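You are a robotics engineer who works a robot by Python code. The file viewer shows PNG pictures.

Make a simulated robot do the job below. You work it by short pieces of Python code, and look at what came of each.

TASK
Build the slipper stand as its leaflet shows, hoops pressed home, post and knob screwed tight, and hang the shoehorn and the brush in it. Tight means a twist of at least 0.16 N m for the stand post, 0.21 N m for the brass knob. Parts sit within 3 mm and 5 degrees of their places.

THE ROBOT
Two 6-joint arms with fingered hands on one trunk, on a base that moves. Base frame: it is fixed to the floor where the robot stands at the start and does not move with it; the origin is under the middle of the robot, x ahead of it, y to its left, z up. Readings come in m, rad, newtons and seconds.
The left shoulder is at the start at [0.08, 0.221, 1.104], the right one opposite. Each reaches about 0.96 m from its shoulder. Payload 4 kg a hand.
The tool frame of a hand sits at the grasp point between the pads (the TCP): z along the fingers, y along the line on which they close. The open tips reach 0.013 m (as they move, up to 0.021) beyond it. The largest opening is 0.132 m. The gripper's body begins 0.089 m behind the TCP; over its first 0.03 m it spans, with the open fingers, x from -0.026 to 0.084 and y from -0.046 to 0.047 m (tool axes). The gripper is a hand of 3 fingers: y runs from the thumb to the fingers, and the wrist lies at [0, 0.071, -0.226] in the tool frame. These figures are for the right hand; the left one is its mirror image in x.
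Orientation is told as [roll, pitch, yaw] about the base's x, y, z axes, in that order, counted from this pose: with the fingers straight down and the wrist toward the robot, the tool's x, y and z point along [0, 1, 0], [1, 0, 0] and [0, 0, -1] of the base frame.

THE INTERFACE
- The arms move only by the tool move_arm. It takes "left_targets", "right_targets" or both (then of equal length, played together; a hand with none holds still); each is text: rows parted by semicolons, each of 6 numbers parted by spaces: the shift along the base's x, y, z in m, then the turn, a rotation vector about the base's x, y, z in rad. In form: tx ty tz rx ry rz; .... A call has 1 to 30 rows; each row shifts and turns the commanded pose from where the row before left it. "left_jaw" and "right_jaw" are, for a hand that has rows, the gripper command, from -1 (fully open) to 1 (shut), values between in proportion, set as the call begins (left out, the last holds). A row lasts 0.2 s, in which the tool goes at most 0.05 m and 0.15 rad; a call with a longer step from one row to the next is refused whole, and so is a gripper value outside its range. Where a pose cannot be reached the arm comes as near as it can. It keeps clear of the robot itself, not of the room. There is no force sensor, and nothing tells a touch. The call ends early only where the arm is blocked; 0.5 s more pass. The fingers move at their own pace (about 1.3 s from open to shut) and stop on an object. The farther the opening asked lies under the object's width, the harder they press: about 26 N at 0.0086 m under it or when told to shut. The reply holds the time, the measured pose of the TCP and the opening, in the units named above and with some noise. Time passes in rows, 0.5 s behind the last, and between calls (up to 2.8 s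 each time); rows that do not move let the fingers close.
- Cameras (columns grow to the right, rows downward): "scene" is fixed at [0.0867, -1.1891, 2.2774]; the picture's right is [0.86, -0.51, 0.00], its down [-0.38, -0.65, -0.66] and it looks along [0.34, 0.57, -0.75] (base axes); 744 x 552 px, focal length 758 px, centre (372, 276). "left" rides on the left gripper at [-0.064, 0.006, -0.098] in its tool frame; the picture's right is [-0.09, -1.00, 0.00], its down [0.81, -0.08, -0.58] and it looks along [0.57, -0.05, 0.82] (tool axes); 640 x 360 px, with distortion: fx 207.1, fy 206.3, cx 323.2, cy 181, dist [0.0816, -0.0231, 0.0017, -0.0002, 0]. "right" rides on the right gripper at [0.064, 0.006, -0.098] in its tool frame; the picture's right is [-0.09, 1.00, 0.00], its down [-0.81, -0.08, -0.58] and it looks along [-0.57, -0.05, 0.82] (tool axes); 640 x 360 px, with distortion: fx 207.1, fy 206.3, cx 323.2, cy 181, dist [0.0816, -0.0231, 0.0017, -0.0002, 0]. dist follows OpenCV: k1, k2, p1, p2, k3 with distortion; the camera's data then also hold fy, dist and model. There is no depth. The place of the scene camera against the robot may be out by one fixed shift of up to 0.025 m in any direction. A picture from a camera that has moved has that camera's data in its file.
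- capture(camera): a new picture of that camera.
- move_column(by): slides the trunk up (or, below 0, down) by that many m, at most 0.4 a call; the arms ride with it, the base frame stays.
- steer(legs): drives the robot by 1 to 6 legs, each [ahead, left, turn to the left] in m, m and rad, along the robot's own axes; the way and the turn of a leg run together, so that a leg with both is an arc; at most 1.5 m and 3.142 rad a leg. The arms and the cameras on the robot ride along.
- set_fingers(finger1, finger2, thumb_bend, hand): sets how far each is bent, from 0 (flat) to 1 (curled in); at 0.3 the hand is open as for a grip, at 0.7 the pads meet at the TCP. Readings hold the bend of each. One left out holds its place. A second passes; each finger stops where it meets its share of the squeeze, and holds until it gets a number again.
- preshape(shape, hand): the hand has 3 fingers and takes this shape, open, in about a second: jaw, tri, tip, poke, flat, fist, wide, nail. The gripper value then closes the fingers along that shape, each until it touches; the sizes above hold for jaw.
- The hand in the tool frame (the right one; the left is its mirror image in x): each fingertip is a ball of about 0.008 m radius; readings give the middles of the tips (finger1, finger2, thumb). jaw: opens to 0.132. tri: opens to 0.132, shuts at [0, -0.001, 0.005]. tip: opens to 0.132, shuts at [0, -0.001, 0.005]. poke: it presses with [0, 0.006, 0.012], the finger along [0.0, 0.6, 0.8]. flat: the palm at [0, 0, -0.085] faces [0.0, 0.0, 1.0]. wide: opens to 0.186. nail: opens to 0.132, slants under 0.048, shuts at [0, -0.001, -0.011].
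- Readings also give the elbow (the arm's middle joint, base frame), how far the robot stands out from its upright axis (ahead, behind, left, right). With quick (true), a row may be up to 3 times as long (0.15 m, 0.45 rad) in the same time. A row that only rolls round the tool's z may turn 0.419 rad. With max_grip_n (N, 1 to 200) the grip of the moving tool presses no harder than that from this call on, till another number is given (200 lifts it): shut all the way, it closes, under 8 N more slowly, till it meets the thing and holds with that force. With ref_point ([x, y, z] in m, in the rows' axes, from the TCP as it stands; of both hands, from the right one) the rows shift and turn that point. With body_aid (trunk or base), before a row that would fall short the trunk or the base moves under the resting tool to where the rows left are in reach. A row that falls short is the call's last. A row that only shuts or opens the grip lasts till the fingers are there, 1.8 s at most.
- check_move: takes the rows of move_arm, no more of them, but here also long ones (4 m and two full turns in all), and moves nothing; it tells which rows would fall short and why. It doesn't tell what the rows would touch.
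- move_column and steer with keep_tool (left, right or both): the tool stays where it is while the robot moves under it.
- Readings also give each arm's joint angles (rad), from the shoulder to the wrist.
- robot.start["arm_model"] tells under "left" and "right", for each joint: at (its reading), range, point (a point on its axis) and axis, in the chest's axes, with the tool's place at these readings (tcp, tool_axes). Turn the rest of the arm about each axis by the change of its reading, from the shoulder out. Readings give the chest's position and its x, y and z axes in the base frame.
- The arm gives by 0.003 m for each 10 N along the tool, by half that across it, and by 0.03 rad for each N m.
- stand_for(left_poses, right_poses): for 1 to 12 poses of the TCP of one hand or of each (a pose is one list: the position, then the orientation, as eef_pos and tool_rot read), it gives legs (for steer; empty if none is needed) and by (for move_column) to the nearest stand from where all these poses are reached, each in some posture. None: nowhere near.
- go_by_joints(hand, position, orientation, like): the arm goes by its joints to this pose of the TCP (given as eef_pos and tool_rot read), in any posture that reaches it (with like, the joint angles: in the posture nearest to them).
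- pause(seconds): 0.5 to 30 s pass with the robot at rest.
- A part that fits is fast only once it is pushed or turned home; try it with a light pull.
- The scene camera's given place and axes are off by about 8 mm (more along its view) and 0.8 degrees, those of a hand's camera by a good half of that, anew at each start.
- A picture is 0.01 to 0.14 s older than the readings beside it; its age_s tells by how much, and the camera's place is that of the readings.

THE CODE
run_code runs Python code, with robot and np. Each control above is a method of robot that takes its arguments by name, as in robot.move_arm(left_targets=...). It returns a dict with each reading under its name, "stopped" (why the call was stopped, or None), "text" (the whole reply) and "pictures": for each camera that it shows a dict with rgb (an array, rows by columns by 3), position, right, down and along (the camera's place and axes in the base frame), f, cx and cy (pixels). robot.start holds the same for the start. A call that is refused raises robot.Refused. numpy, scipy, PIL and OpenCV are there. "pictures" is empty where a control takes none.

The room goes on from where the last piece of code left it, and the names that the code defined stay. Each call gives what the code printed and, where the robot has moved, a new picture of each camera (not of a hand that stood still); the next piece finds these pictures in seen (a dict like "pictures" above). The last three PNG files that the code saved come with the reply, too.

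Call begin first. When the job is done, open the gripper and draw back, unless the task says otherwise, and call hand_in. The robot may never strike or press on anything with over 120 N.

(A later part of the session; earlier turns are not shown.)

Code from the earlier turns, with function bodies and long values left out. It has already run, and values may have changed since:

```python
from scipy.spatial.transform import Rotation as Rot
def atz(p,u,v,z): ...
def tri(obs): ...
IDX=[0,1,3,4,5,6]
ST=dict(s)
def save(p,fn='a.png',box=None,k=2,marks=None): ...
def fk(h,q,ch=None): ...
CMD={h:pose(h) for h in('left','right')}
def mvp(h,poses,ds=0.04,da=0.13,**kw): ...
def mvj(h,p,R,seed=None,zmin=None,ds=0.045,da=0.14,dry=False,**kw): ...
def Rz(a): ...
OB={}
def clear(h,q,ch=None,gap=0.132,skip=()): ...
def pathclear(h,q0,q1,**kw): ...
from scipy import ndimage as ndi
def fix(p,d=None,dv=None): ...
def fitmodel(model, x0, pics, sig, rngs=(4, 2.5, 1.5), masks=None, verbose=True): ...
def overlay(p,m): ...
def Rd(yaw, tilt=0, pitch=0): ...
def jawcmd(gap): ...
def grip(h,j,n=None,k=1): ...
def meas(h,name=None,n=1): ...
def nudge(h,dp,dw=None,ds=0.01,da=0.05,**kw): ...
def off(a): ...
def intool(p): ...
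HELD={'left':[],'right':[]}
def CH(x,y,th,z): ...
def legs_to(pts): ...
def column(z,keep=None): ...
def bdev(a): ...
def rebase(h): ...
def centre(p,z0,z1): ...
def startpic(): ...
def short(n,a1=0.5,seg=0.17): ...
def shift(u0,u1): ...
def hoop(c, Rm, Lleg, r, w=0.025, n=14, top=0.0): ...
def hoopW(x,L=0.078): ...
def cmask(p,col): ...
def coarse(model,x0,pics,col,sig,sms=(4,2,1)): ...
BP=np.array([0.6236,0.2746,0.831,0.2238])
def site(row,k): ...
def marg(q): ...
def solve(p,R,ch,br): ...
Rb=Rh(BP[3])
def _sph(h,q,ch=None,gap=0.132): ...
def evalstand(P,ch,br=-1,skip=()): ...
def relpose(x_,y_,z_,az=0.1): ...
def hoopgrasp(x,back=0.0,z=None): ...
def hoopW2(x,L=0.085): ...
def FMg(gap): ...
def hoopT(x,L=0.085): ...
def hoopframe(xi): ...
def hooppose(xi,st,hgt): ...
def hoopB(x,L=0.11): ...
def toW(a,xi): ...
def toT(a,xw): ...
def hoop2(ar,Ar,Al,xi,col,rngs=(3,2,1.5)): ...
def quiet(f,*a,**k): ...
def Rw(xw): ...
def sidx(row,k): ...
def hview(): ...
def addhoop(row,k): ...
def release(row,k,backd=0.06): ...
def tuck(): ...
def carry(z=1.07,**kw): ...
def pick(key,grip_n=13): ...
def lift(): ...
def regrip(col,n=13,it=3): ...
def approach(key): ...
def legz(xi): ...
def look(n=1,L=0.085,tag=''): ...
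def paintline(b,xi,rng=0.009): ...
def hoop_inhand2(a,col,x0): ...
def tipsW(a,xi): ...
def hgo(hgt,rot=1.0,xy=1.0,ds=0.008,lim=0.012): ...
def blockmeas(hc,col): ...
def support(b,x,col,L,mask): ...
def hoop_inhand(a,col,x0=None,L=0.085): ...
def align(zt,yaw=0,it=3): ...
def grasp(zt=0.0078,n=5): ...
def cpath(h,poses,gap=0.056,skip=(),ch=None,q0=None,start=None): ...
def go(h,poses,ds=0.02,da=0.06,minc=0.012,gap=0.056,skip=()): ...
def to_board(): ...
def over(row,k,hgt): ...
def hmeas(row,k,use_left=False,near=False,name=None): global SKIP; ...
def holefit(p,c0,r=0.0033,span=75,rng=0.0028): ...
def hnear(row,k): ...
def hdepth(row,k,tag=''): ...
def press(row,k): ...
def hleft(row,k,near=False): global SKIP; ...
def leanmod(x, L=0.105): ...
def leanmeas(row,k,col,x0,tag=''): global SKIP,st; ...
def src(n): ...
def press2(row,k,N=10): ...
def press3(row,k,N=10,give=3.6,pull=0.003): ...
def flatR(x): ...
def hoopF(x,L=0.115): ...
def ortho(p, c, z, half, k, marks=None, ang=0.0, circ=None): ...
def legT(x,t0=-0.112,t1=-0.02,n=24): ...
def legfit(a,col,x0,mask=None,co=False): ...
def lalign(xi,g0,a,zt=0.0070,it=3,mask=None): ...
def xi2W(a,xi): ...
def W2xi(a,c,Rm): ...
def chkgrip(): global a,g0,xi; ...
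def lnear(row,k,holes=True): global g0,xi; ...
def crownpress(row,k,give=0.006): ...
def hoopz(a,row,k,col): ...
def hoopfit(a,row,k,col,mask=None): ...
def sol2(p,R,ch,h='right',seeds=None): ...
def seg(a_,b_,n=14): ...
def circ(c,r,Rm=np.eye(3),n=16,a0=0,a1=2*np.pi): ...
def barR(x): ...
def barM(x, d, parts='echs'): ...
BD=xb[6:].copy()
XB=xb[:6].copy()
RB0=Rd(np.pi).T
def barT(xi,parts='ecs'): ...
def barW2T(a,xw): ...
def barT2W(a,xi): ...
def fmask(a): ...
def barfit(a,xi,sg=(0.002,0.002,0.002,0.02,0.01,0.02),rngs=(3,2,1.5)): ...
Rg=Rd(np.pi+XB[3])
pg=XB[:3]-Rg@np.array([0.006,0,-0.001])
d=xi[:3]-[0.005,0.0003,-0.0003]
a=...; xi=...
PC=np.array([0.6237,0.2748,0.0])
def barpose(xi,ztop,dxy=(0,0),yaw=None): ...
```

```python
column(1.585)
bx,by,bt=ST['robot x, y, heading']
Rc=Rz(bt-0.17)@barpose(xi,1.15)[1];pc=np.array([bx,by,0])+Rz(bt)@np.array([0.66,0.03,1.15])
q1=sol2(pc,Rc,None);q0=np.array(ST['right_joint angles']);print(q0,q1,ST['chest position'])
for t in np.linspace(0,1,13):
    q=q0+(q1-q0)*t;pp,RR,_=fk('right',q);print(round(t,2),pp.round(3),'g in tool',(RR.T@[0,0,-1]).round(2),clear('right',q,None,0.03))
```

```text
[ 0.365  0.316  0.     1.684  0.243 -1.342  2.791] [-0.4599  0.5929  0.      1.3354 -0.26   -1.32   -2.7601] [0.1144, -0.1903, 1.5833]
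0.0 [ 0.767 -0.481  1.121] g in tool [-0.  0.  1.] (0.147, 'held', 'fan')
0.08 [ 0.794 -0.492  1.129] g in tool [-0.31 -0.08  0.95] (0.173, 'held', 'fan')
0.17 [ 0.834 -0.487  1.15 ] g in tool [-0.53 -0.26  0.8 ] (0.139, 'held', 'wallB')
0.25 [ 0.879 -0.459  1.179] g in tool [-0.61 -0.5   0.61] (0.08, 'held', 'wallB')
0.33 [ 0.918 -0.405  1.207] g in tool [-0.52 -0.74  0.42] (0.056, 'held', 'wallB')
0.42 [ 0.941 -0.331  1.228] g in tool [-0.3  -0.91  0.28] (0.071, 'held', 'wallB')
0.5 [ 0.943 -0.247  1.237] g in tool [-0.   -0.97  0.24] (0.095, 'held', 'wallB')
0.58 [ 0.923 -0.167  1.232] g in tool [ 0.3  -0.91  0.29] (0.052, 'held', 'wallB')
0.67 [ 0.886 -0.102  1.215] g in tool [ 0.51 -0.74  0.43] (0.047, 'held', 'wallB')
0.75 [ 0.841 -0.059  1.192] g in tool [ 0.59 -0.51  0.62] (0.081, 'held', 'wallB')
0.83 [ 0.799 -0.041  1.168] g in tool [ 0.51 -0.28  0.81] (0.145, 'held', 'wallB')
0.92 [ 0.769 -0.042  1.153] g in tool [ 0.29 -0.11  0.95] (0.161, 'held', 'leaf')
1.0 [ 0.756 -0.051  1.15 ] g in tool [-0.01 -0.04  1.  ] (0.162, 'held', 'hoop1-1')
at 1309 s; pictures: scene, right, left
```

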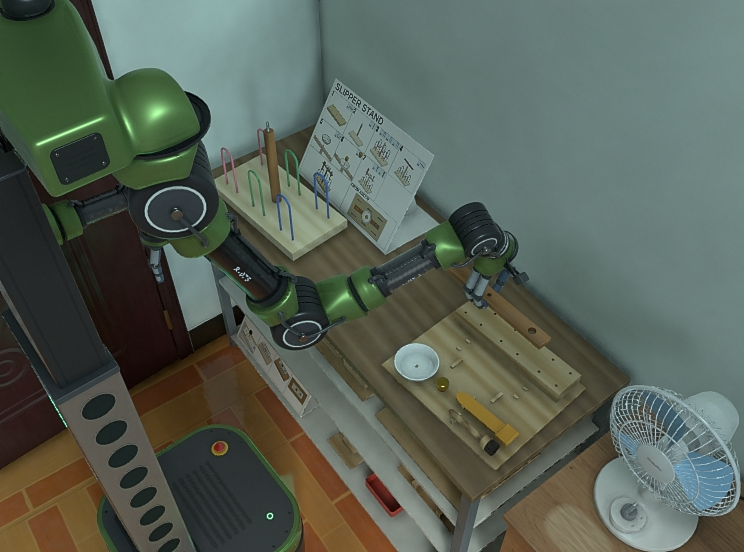

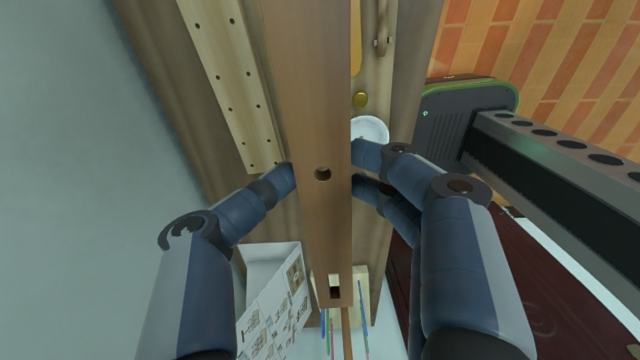

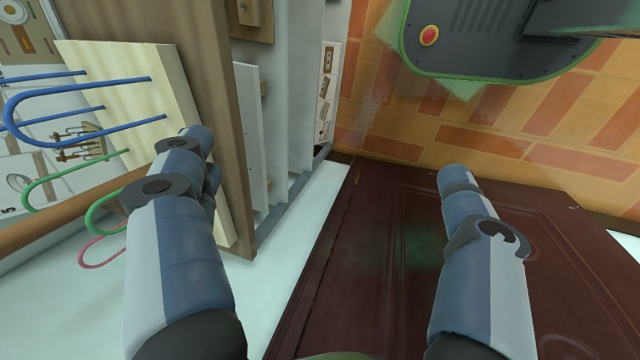

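```python
legs_to([(-0.03,-0.21)])
bx,by,bt=ST['robot x, y, heading']
Rc=Rz(bt-0.17)@barpose(xi,1.15)[1];pc=np.array([bx,by,0])+Rz(bt)@np.array([0.66,0.03,1.15])
q1=sol2(pc,Rc,None);q0=np.array(ST['right_joint angles']);c=pathclear('right',q0,q1,gap=0.03);print(q1,c)
if c[0]>0.07:
    mvj('right',pc,Rc,q1,ds=0.03,da=0.12);a=meas('right',None,2);xi=barfit(a,xi);print(ST['right_joint angles'],off(a))
```

```text
base [-0.0288, -0.2115, 0.168] [0.664, 0.29, 0.292, 0.481]
[-0.4545  0.5992  0.      1.325  -0.255  -1.3143 -2.7675] (0.137, 'held', 'fan')
bar in hand [ 3.9  1.4 -2.1] [-0.001 -0.015  0.025] gap 0.0292
[-0.456, 0.59, 0.0, 1.344, -0.255, -1.325, -2.77] (array([-1.8, -0.1, -0. ]), array([-1.8,  3.7,  2.1]))
at 1325 s; pictures: scene, right, left
```

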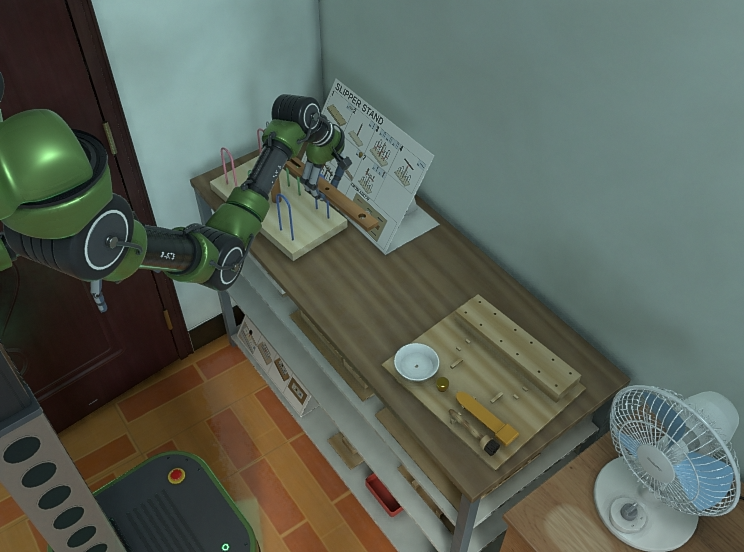

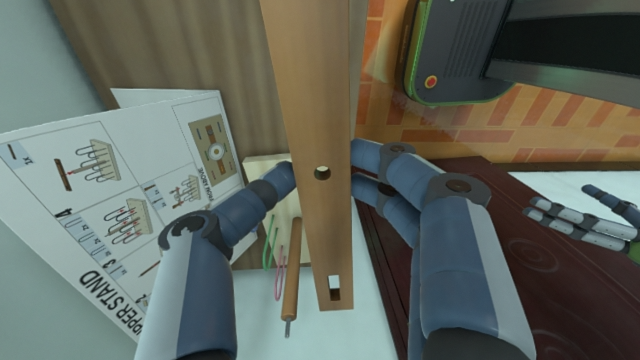

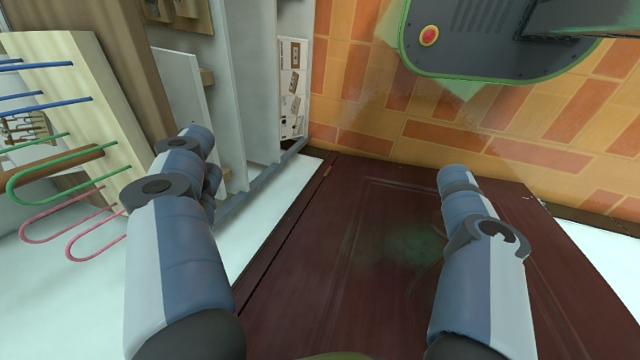

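```python
legs_to([(-0.04,0.095)])
fB=Rb[:,2];lB=np.array([-fB[1],fB[0],0])
S1=[]
for d in (-0.035*fB,-0.03*fB+0.04*lB):
    go('right',[barpose(xi,1.135,d[:2])],0.015,gap=0.03);S1.append(meas('right',None,3))
save(S1[0],'a.png',k=2);save(S1[1],'b.png',k=2)
```

```text
base [-0.0386, 0.0978, 0.159] [0.725, 0.29, 0.294, 0.316]
at 1332 s; pictures: scene, right, left, a.png, b.png
```

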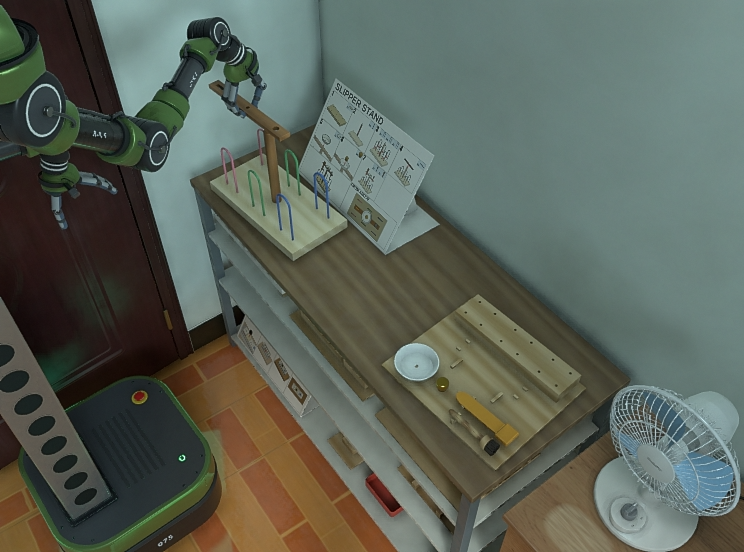

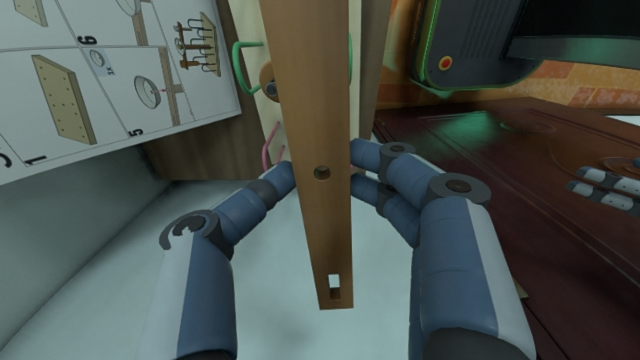

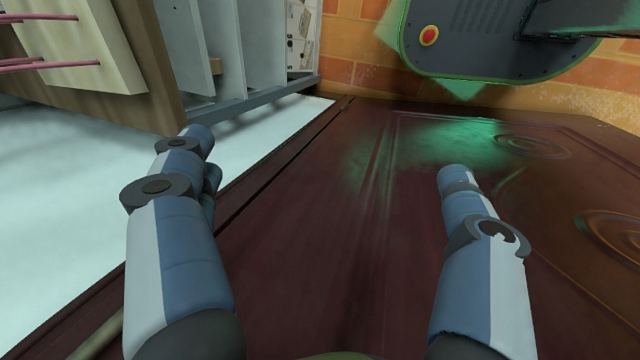

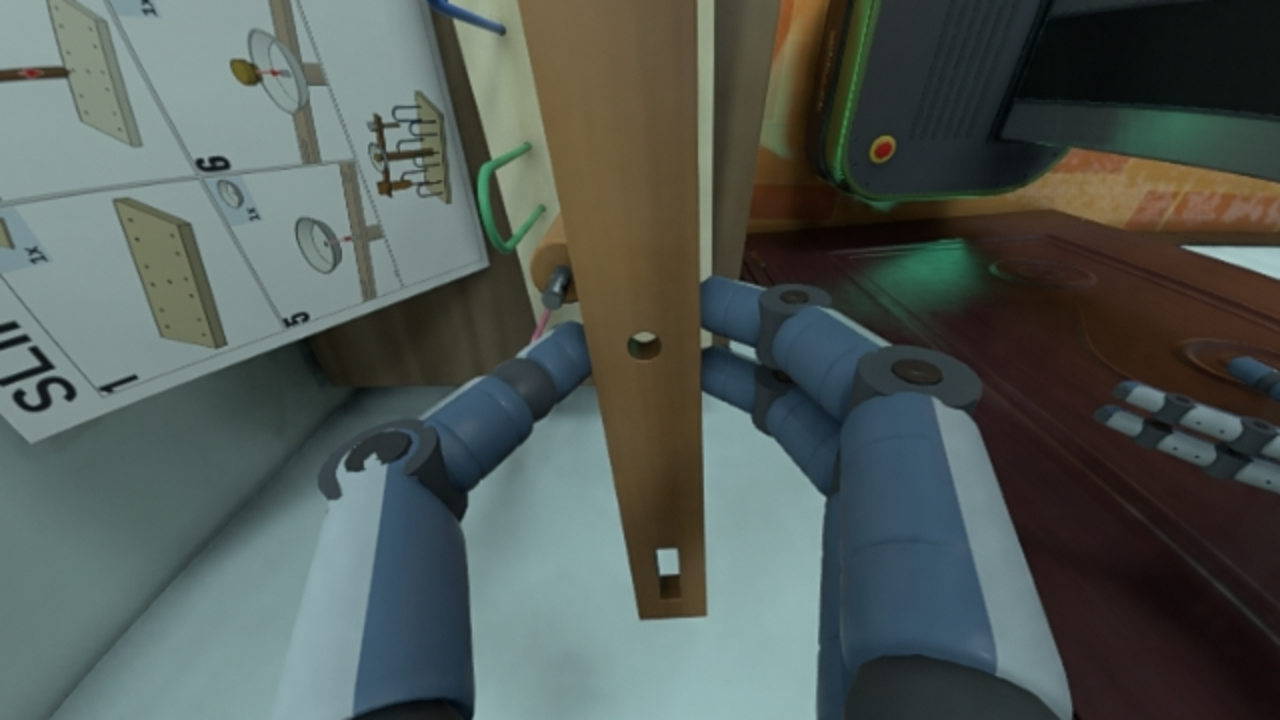

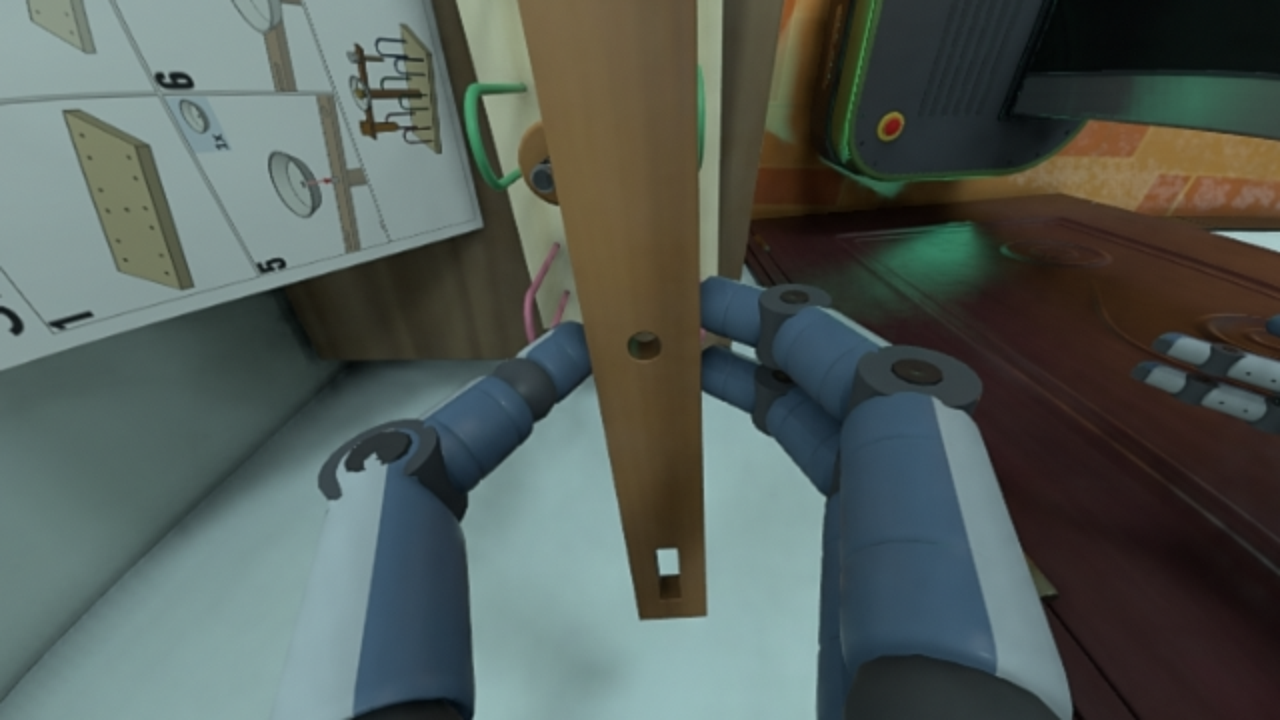

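```python
for d in (0.034*fB+0.04*lB,0.038*fB+0.012*lB):
    go('right',[barpose(xi,1.135,d[:2])],0.015,gap=0.03);S1.append(meas('right',None,3))
ims=[ortho(fix(a),PC,1.099,(0.02,0.02),12,marks=[PC+[0,0,1.099]],ang=BP[3],circ=[(PC+[0,0,1.099],0.004)]) for a in S1]
save(np.vstack([np.hstack(ims[:2]),np.hstack(ims[2:])]),k=1)
```

```text
at 1335 s; pictures: scene, right, a.png
```

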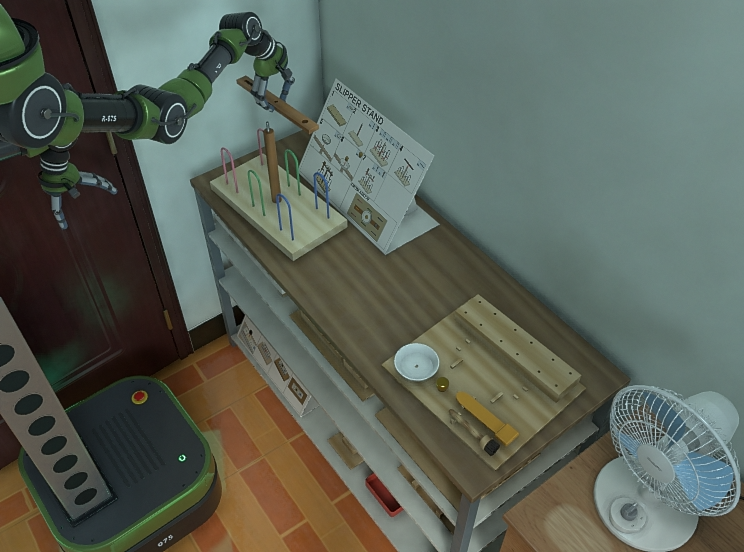

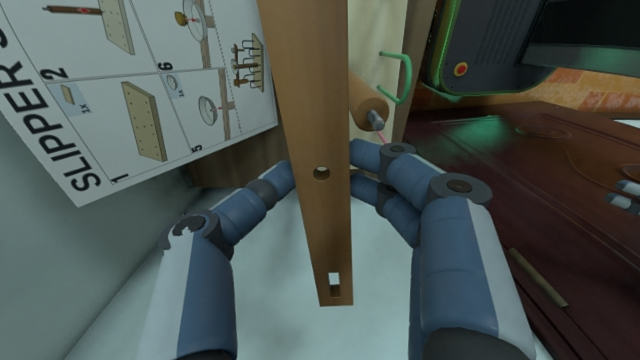

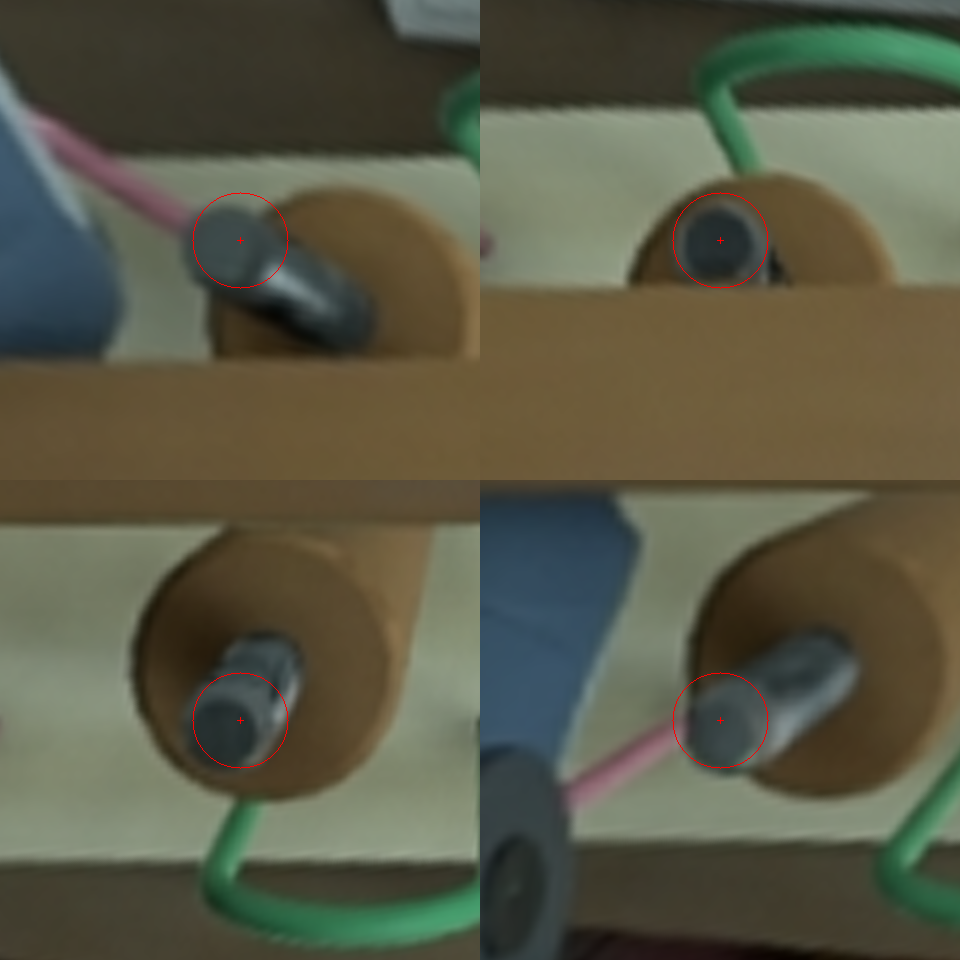

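```python
PC=PC-0.0007*fB+0.0005*lB
a=S1[-1];xi=barfit(a,xi)
go('right',[barpose(xi,1.135),barpose(xi,1.117)],0.01,gap=0.03,minc=0.0)
def barmeas(n=3):
    global xi,a
    a=meas('right',None,n);xi=barfit(a,xi);xw=barT2W({'tp':a['mp'],'tR':a['mR']},xi);e=xw[:3]-PC
    print('  hole f,l,z',round(e@fB*1000,1),round(e@lB*1000,1),round(xw[2],4),'rot',(xw[3:]-[BP[3],0,0]).round(3),'off',off(a)[0]);return xw
def barcorr(xw,dz,g=0.6,gr=0.6):
    w=Rot.from_matrix(Rz(BP[3])@barR(xw).T).as_rotvec()*gr;d=(PC-xw[:3])*g;d[2]=dz;arm=a['mR']@xi[:3]
    nudge('right',d-np.cross(w,arm),w,ds=0.002)
xw=barmeas();barcorr(xw,-0.002,0.7,0.8);xw=barmeas()
```

```text
bar in hand [ 3.6  0.8 -1.8] [0.004 0.004 0.001] gap 0.0284
bar in hand [ 3.6  0.8 -1.8] [0.004 0.007 0.001] gap 0.0284
  hole f,l,z 1.6 0.8 1.1177 rot [-0.002  0.005  0.001] off [1.4 1.1 0.7]
bar in hand [ 3.6  0.8 -1.8] [0.004 0.008 0.002] gap 0.0284
  hole f,l,z -0.0 -0.8 1.116 rot [-0.002  0.004 -0.   ] off [ 1.2 -0.   1. ]
at 1339 s; pictures: scene, right
```

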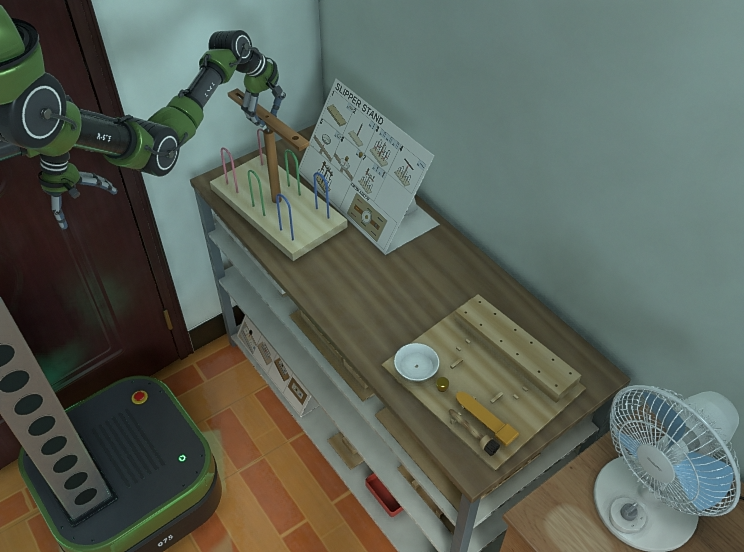

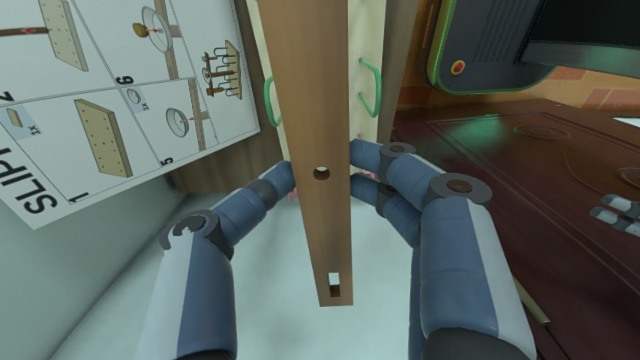

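```python
o0=off(a)[0][2]
for dz in (-0.004,-0.003,-0.004,-0.006):
    barcorr(xw,dz,0.4,0.0);xw=barmeas(2)
    if off(a)[0][2]-o0>1.8 or xi[2]<-0.003: print('contact');break
save(a,k=5,box=(270,130,380,215))
```

```text
bar in hand [ 3.6  0.8 -1.8] [0.003 0.008 0.002] gap 0.0284
  hole f,l,z -0.6 -1.2 1.1118 rot [-0.003  0.005  0.   ] off [ 0.8 -0.8  0.8]
bar in hand [ 3.5  0.9 -1.9] [0.003 0.01  0.001] gap 0.0284
  hole f,l,z 0.4 -0.8 1.1097 rot [-0.003  0.005 -0.001] off [ 1.6 -0.8  1.6]
bar in hand [ 3.8  0.9 -1.9] [0.003 0.01  0.002] gap 0.0284
  hole f,l,z -0.4 1.0 1.1054 rot [-0.003  0.004  0.002] off [0.6 0.8 1.3]
bar in hand [ 3.6  0.9 -2. ] [0.003 0.019 0.   ] gap 0.0284
  hole f,l,z 0.5 -0.8 1.0992 rot [-0.003  0.016 -0.   ] off [ 1.7 -0.6  1.1]
at 1344 s; pictures: scene, right, a.png
```

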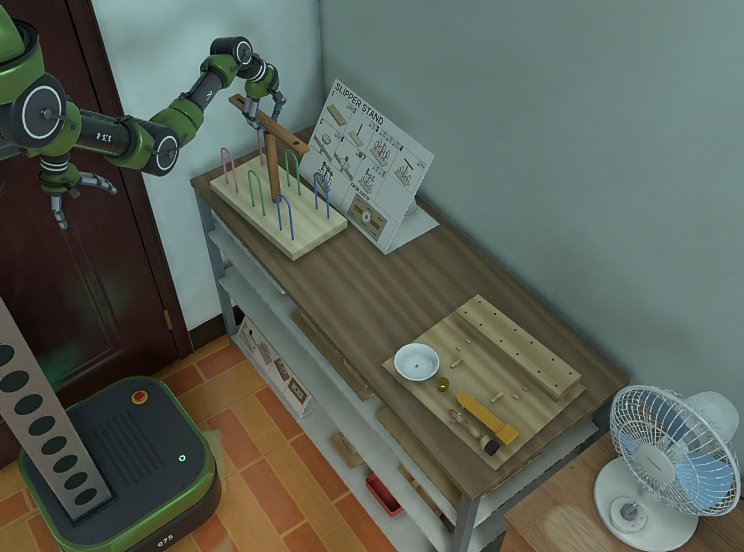

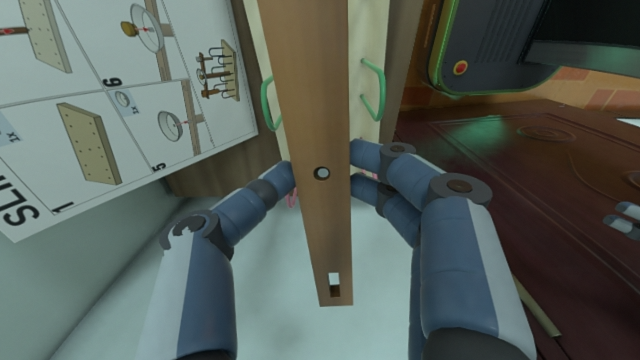

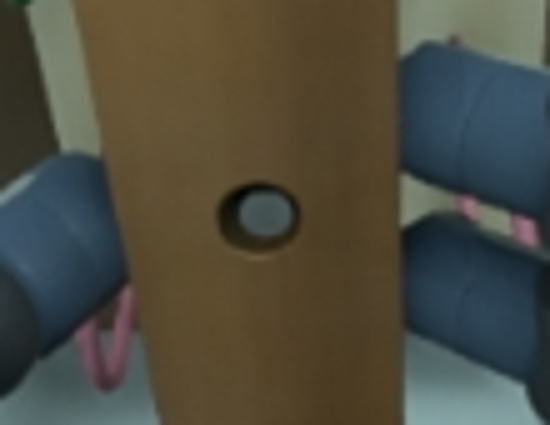

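```python
_barT=barT
def barfit(a,xi,sg=(0.002,0.002,0.002,0.02,0.01,0.02),rngs=(3,2,1.5),parts='ecs'):
    x=fitmodel(lambda x:barT(x,parts),xi,[intool(a)],sg,rngs=rngs,masks=[fmask(a)],verbose=False);print('bar in hand',(x[:3]*1000).round(1),x[3:].round(3),'gap',ST['right_finger_gap']);return x
nudge('right',-0.0004*fB+[0,0,-0.012],ds=0.003);xw=barmeas(2)
for i in range(5):
    nudge('right',[0,0,-0.0017],ds=0.001);xw=barmeas(2)
    if off(a)[0][2]-o0>1.6 : print('seated');break
save(a,k=2)
```

```text
bar in hand [ 3.7  0.9 -2. ] [0.003 0.02  0.   ] gap 0.0284
  hole f,l,z 0.7 -0.3 1.0874 rot [-0.003  0.017 -0.001] off [2.1 0.1 1.3]
bar in hand [ 4.2  1.2 -1.9] [0.    0.015 0.006] gap 0.0283
  hole f,l,z 1.4 0.9 1.0858 rot [-0.004  0.01   0.004] off [2.7 2.  1.4]
bar in hand [ 3.6  1.2 -1.8] [-0.     0.015  0.008] gap 0.0283
  hole f,l,z 1.4 0.9 1.0841 rot [-0.006  0.012  0.006] off [2.8 1.4 1.5]
bar in hand [ 3.4  1.2 -1.8] [-0.     0.011  0.008] gap 0.0283
  hole f,l,z -0.4 0.4 1.0837 rot [-0.006  0.008  0.008] off [1.2 0.3 2.8]
seated
at 1349 s; pictures: scene, right, a.png
```

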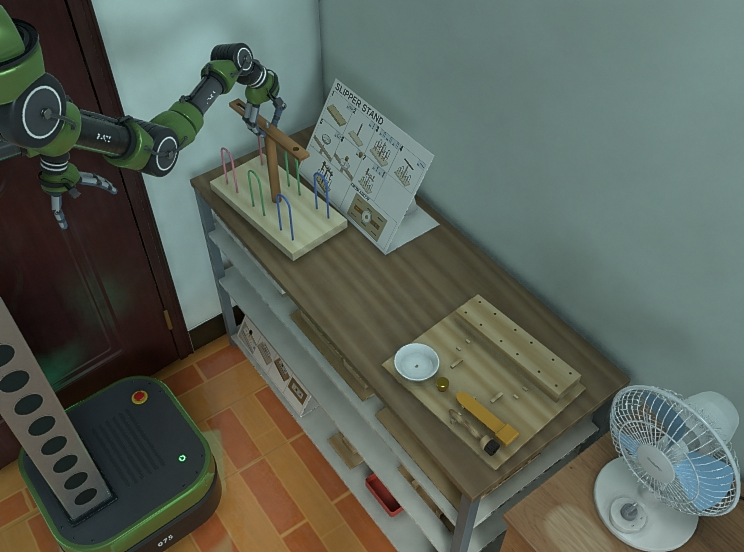

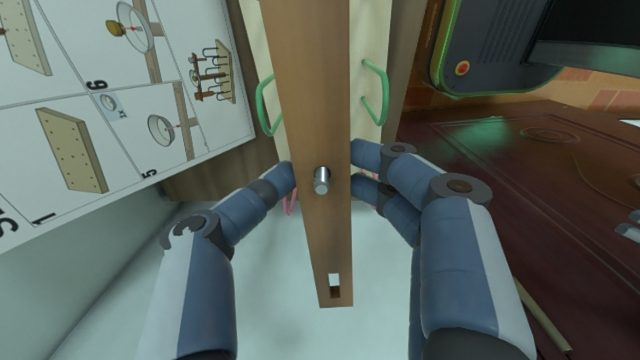

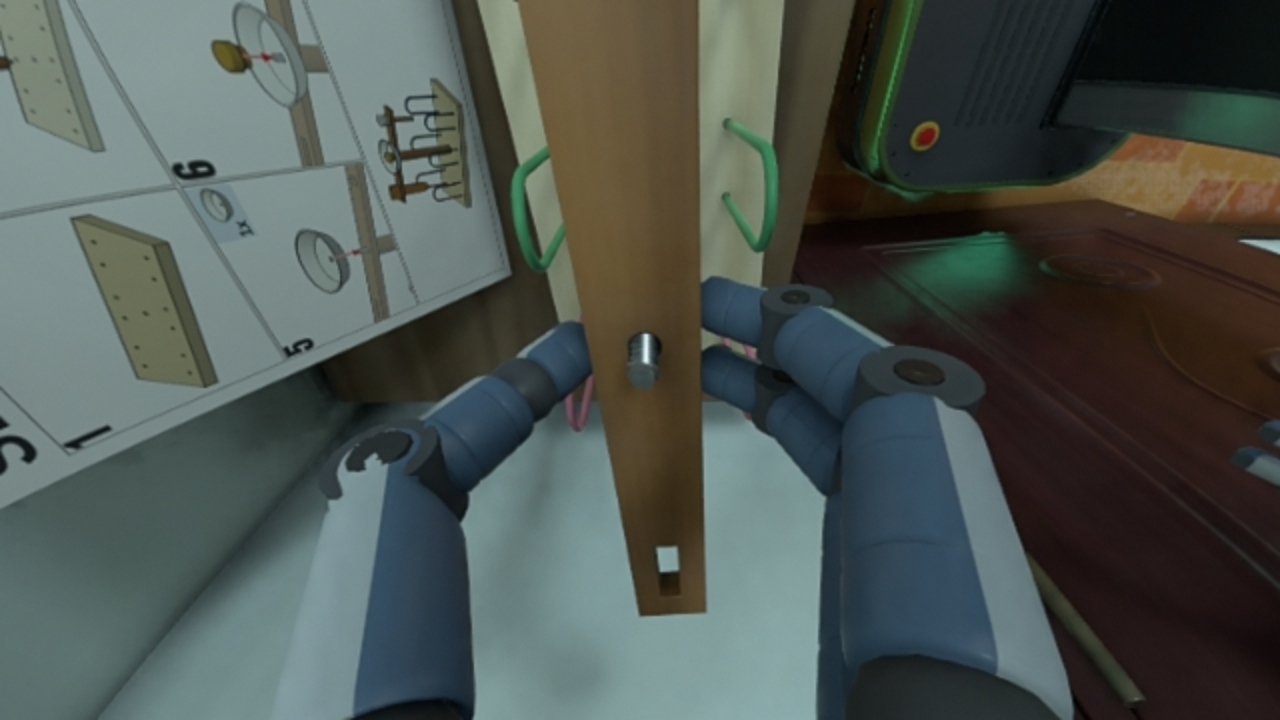

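```python
nudge('right',[0,0,-0.0015],ds=0.001);xw=barmeas(2)
nudge('right',[0,0,0.002],ds=0.001)
grip('right',jawcmd(0.036));grip('right',jawcmd(0.05));HELD['right']=[]
rebase('right');nudge('right',[0,0,0.05],ds=0.012)
a=meas('right','barset',3)
def barworld(pics,x0=None,parts='ehs',verbose=True):
    x0=[*PC[:2],1.0837,BP[3],0,0] if x0 is None else x0
    x=fitmodel(lambda x:barM(x,BD,parts),x0,[fix(q) for q in pics],[0.001,0.001,0.002,0.05,0.005,0.02],rngs=(4,2.5,1.5),masks=[fmask(q) for q in pics],verbose=False)
    if verbose:print('bar',((x[:3]-PC)@fB*1000).round(1),((x[:3]-PC)@lB*1000).round(1),x[2].round(4),'yaw deg',np.degrees(x[3]-BP[3]).round(2),x[4:].round(3))
    return x
XBW=barworld([a]);save(a,k=2,marks=overlay(fix(a),barM(XBW,BD,'ehs')))
OB['bar']=(PC+[0,0,1.0777],Rz(BP[3]),np.array([0.016,0.15,0.006]))
```

```text
bar in hand [ 3.6  1.2 -2. ] [-0.     0.016  0.   ] gap 0.0283
  hole f,l,z -0.3 1.0 1.0824 rot [-0.006  0.014 -0.001] off [1.2 1.1 2.8]
bar 0.8 -0.1 1.0818 yaw deg -0.31 [-0.001 -0.001]
at 1355 s; pictures: scene, right, a.png
```

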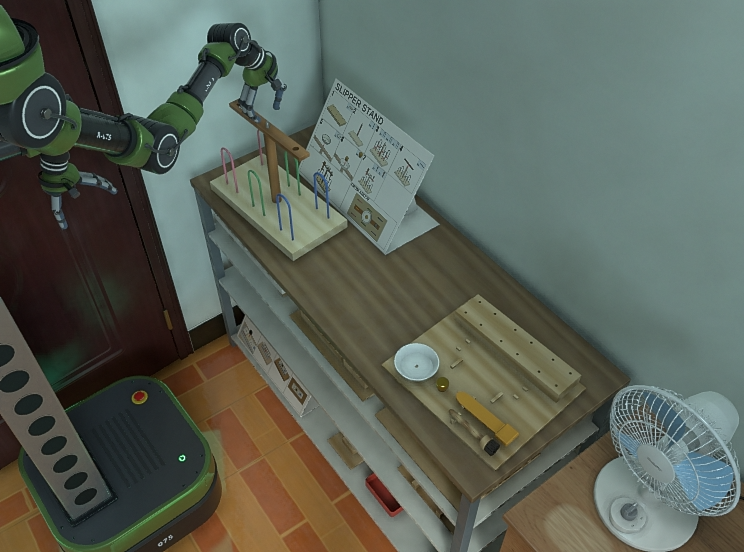

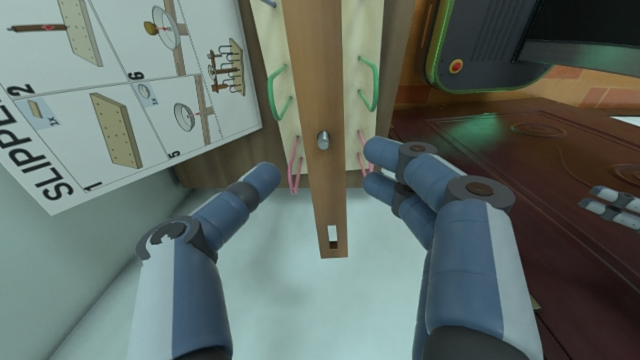

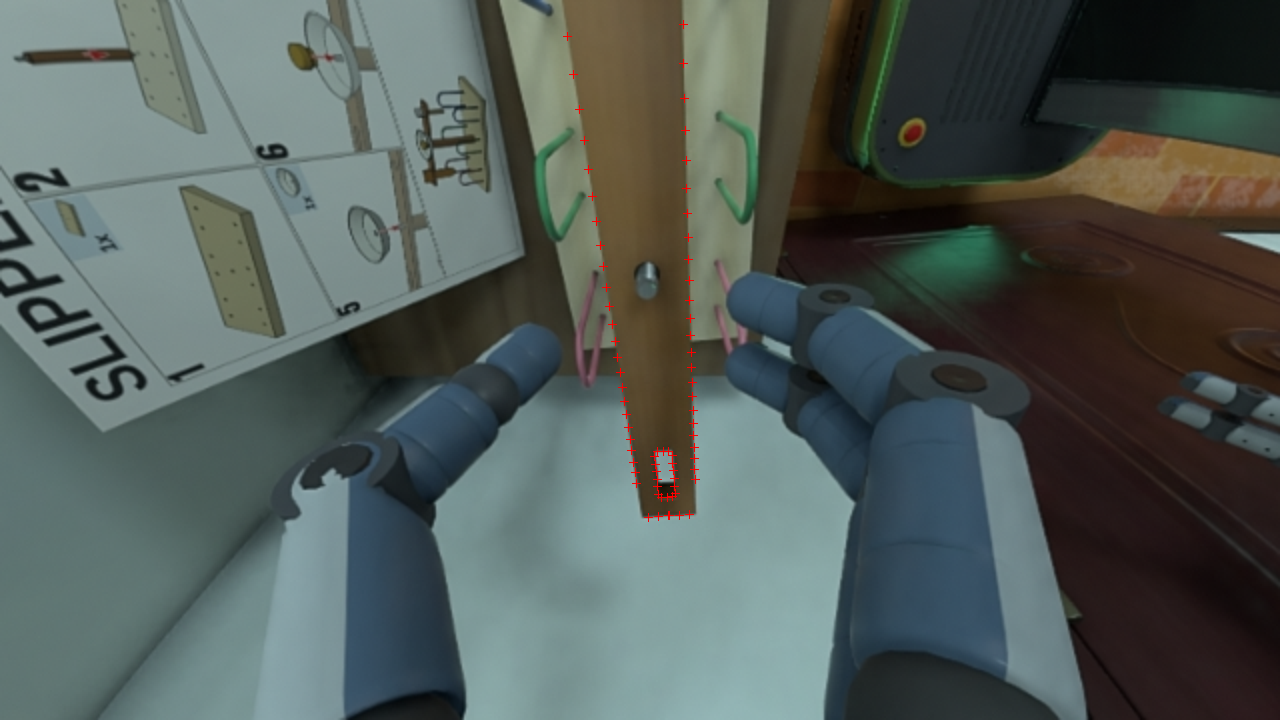

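```python
nudge('right',[0,0,0.02])
pD=np.array([0.6788,-0.3803,0.825]);ST3=(0.04,-0.40)
for S_ in [(0.06,-0.35),ST3]:
  for cz in(1.42,):
    ch=CH(*S_,0.16,cz)
    for yw in(np.pi,np.pi-0.15):
        print(S_,cz,round(yw,2),[None if q is None else q[IDX].round(2) for q in (sol2(pp+[0,0,dz],Rd(yw),ch) for pp in(pD,np.array([0.6988,-0.4592,0.825])) for dz in(0,0.14))])
```

```text
(0.06, -0.35) 1.42 3.14 [array([-0.22,  0.24,  1.4 , -0.29, -1.  , -2.68]), array([-0.22,  0.3 ,  1.73, -0.25, -1.37, -2.79]), array([-0.05,  0.23,  1.41, -0.16, -0.96, -2.89]), array([-0.05,  0.29,  1.75, -0.14, -1.35, -2.95])]
(0.06, -0.35) 1.42 2.99 [array([-0.24,  0.25,  1.38, -0.4 , -1.05, -2.49]), array([-0.24,  0.31,  1.71, -0.35, -1.41, -2.64]), array([-0.07,  0.24,  1.4 , -0.29, -1.  , -2.68]), array([-0.07,  0.29,  1.73, -0.25, -1.38, -2.8 ])]
(0.04, -0.4) 1.42 3.14 [array([-0.3 ,  0.35,  1.24, -0.35, -0.98, -2.58]), array([-0.3 ,  0.39,  1.58, -0.3 , -1.35, -2.71]), array([-0.14,  0.32,  1.28, -0.24, -0.94, -2.77]), array([-0.14,  0.37,  1.63, -0.2 , -1.32, -2.86])]
(0.04, -0.4) 1.42 2.99 [array([-0.32,  0.37,  1.21, -0.45, -1.03, -2.39]), array([-0.32,  0.41,  1.56, -0.39, -1.39, -2.56]), array([-0.16,  0.33,  1.27, -0.36, -0.99, -2.57]), array([-0.16,  0.38,  1.61, -0.3 , -1.36, -2.71])]
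at 1356 s; pictures: scene, right
```

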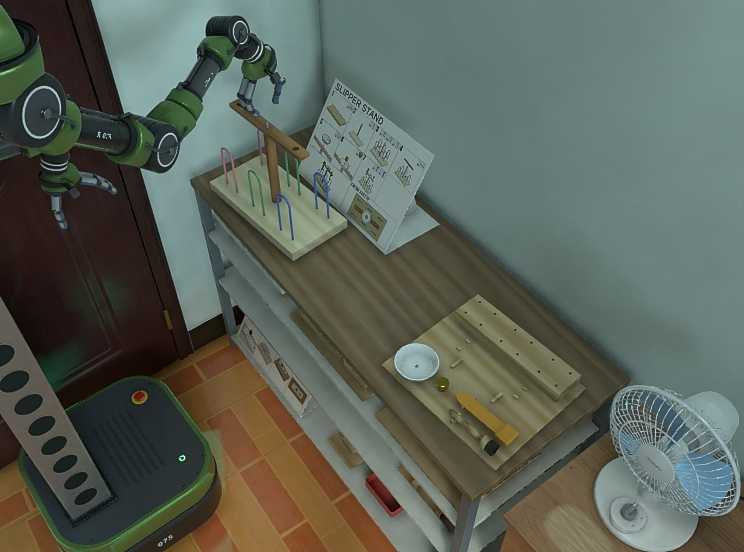

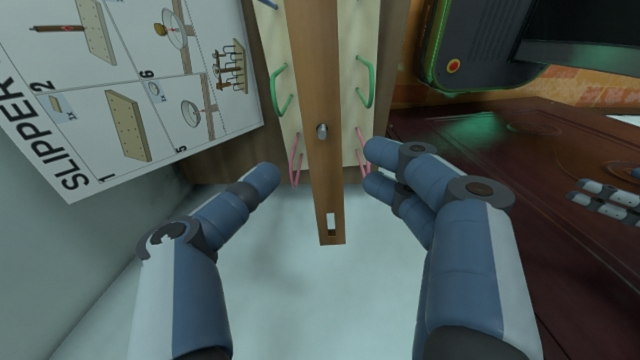

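```python
ST3=(0.06,-0.35)
legs_to([ST3]);print(CMD['right'][0]);column(1.43);grip('right',-1)
RDd=Rd(np.pi-0.1);D_=[]
for p in (pD+[0,-0.06,0.13],pD+[0,0.05,0.11],pD+[0,0,0.06]):
    go('right',[(p,RDd)],0.03,gap=0.132);D_.append(meas('right',None,3))
save(D_[0],'a.png',k=2);save(D_[1],'b.png',k=2);save(D_[2],'c.png',k=2)
```

```text
base [0.0619, -0.3512, 0.159] [0.752, 0.29, 0.295, 0.317]
[ 0.7245 -0.1768  1.151 ]
at 1372 s; pictures: scene, right, left, a.png, b.png, c.png
```

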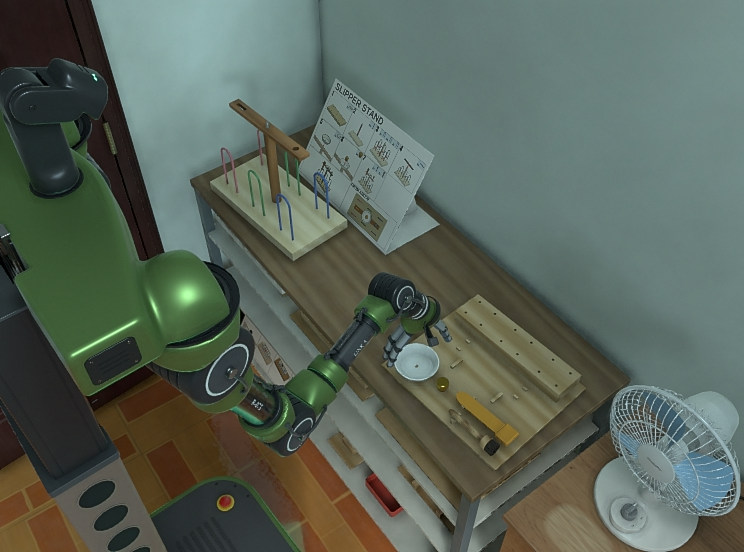

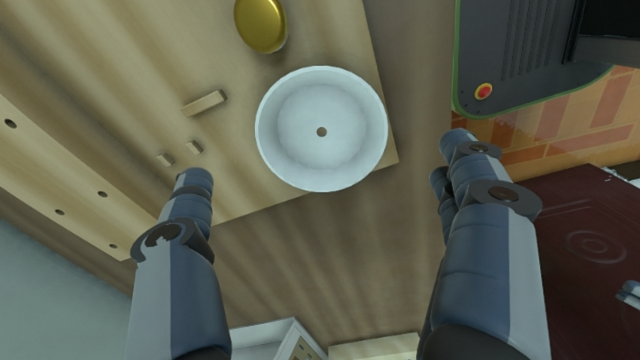

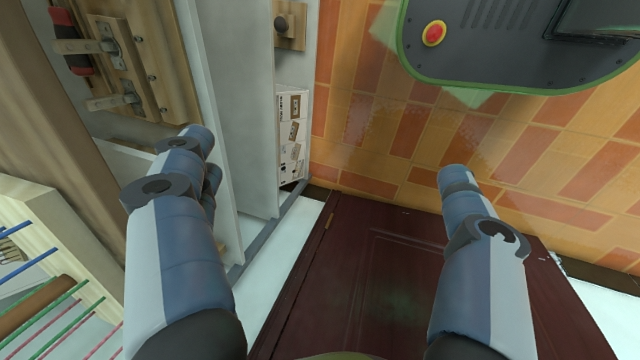

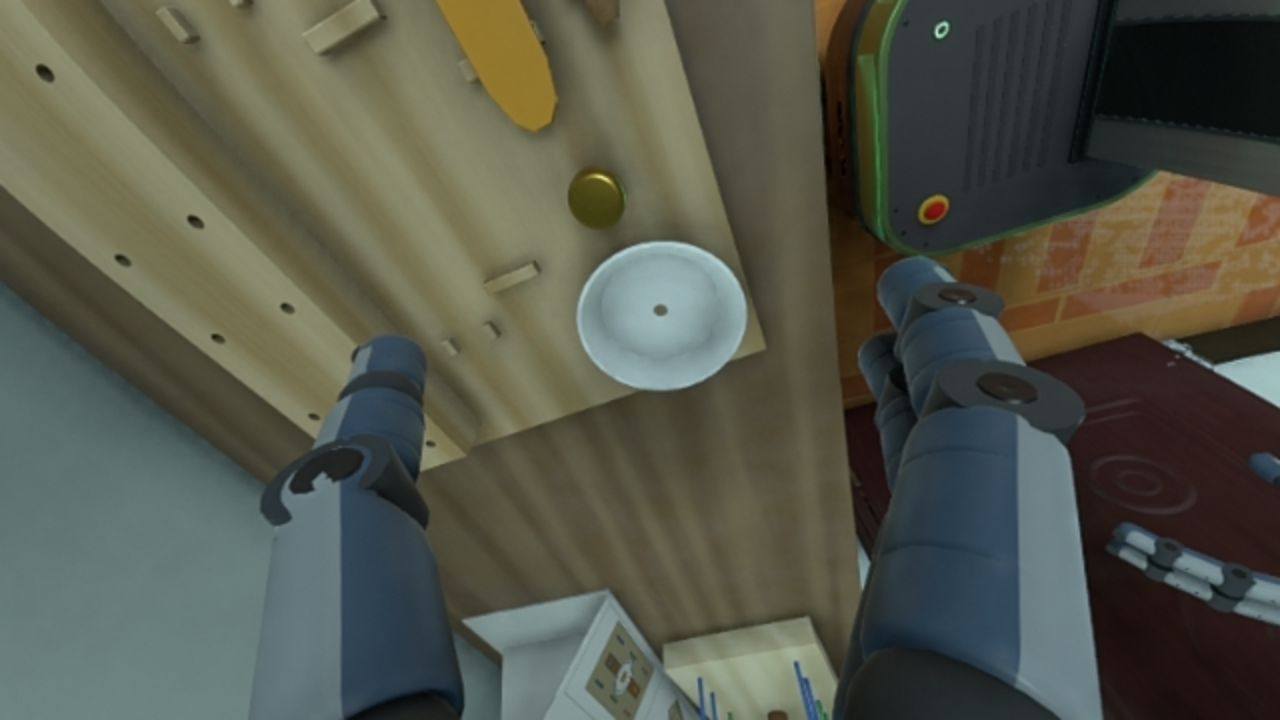

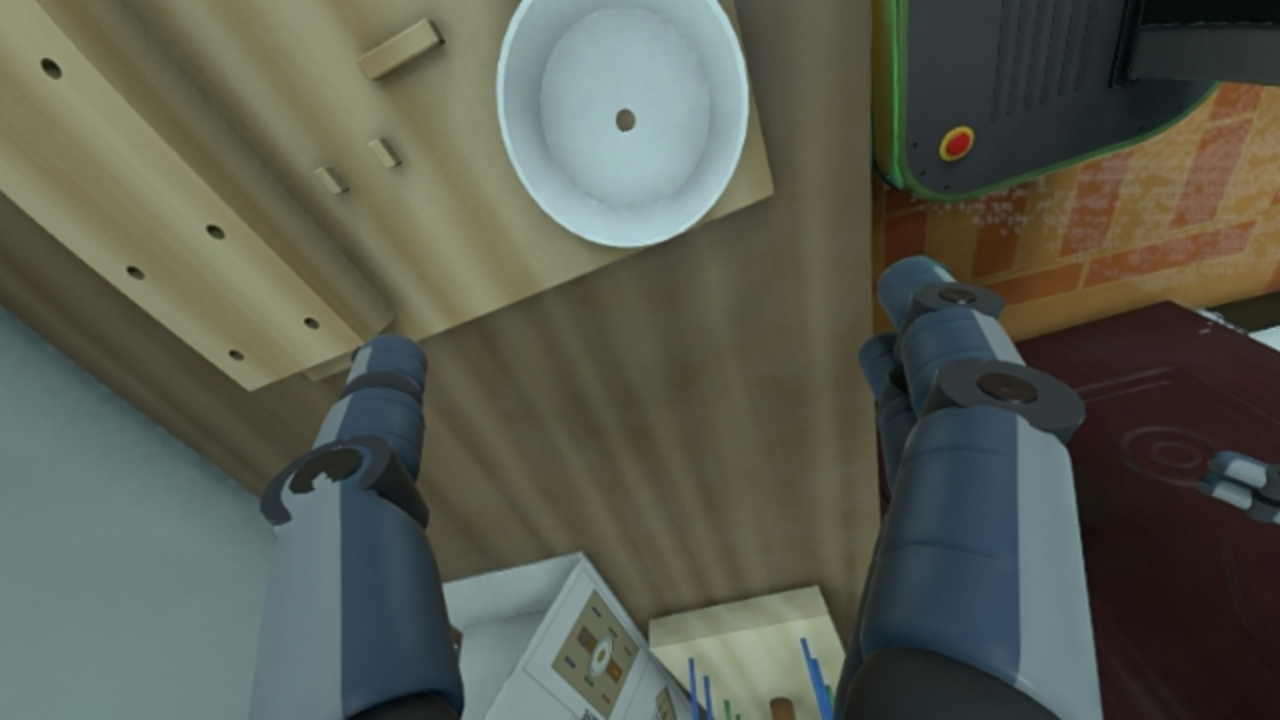

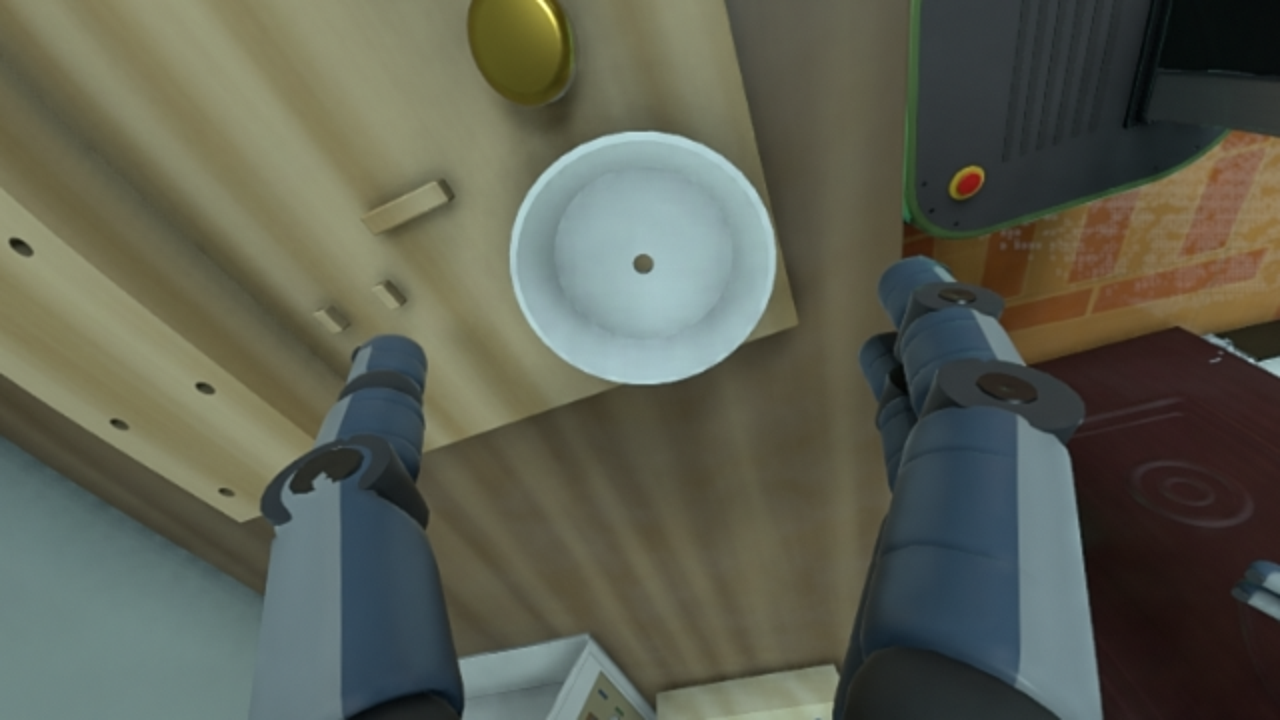

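```python
DP=[fix(q) for q in D_]
hc,_=tri([(DP[0],330,155),(DP[1],312.6,59.8),(DP[2],321.3,131.7)]);print(hc,_)
for z in (0.825,0.83,0.835,0.84):
    print(z,[np.round(atz(DP[0],u/2,v/2,z)[:2],4) for u,v in[(662,241),(662,389)]],[np.round(atz(DP[2],u/2,v/2,z)[:2],4) for u,v in[(643,131),(643,384)]])
```

```text
[ 0.6773 -0.3816  0.8128] [0.0006, 0.0003, 0.0008]
0.825 [array([ 0.6687, -0.4308]), array([ 0.686 , -0.3266])] [array([ 0.6672, -0.4308]), array([ 0.6879, -0.3245])]
0.83 [array([ 0.6686, -0.4324]), array([ 0.6855, -0.3306])] [array([ 0.6671, -0.4313]), array([ 0.6871, -0.3283])]
0.835 [array([ 0.6685, -0.4341]), array([ 0.685 , -0.3345])] [array([ 0.667 , -0.4318]), array([ 0.6863, -0.3321])]
0.84 [array([ 0.6684, -0.4358]), array([ 0.6845, -0.3384])] [array([ 0.6669, -0.4323]), array([ 0.6856, -0.3359])]
at 1372 s; pictures: none, as the robot has not moved
```

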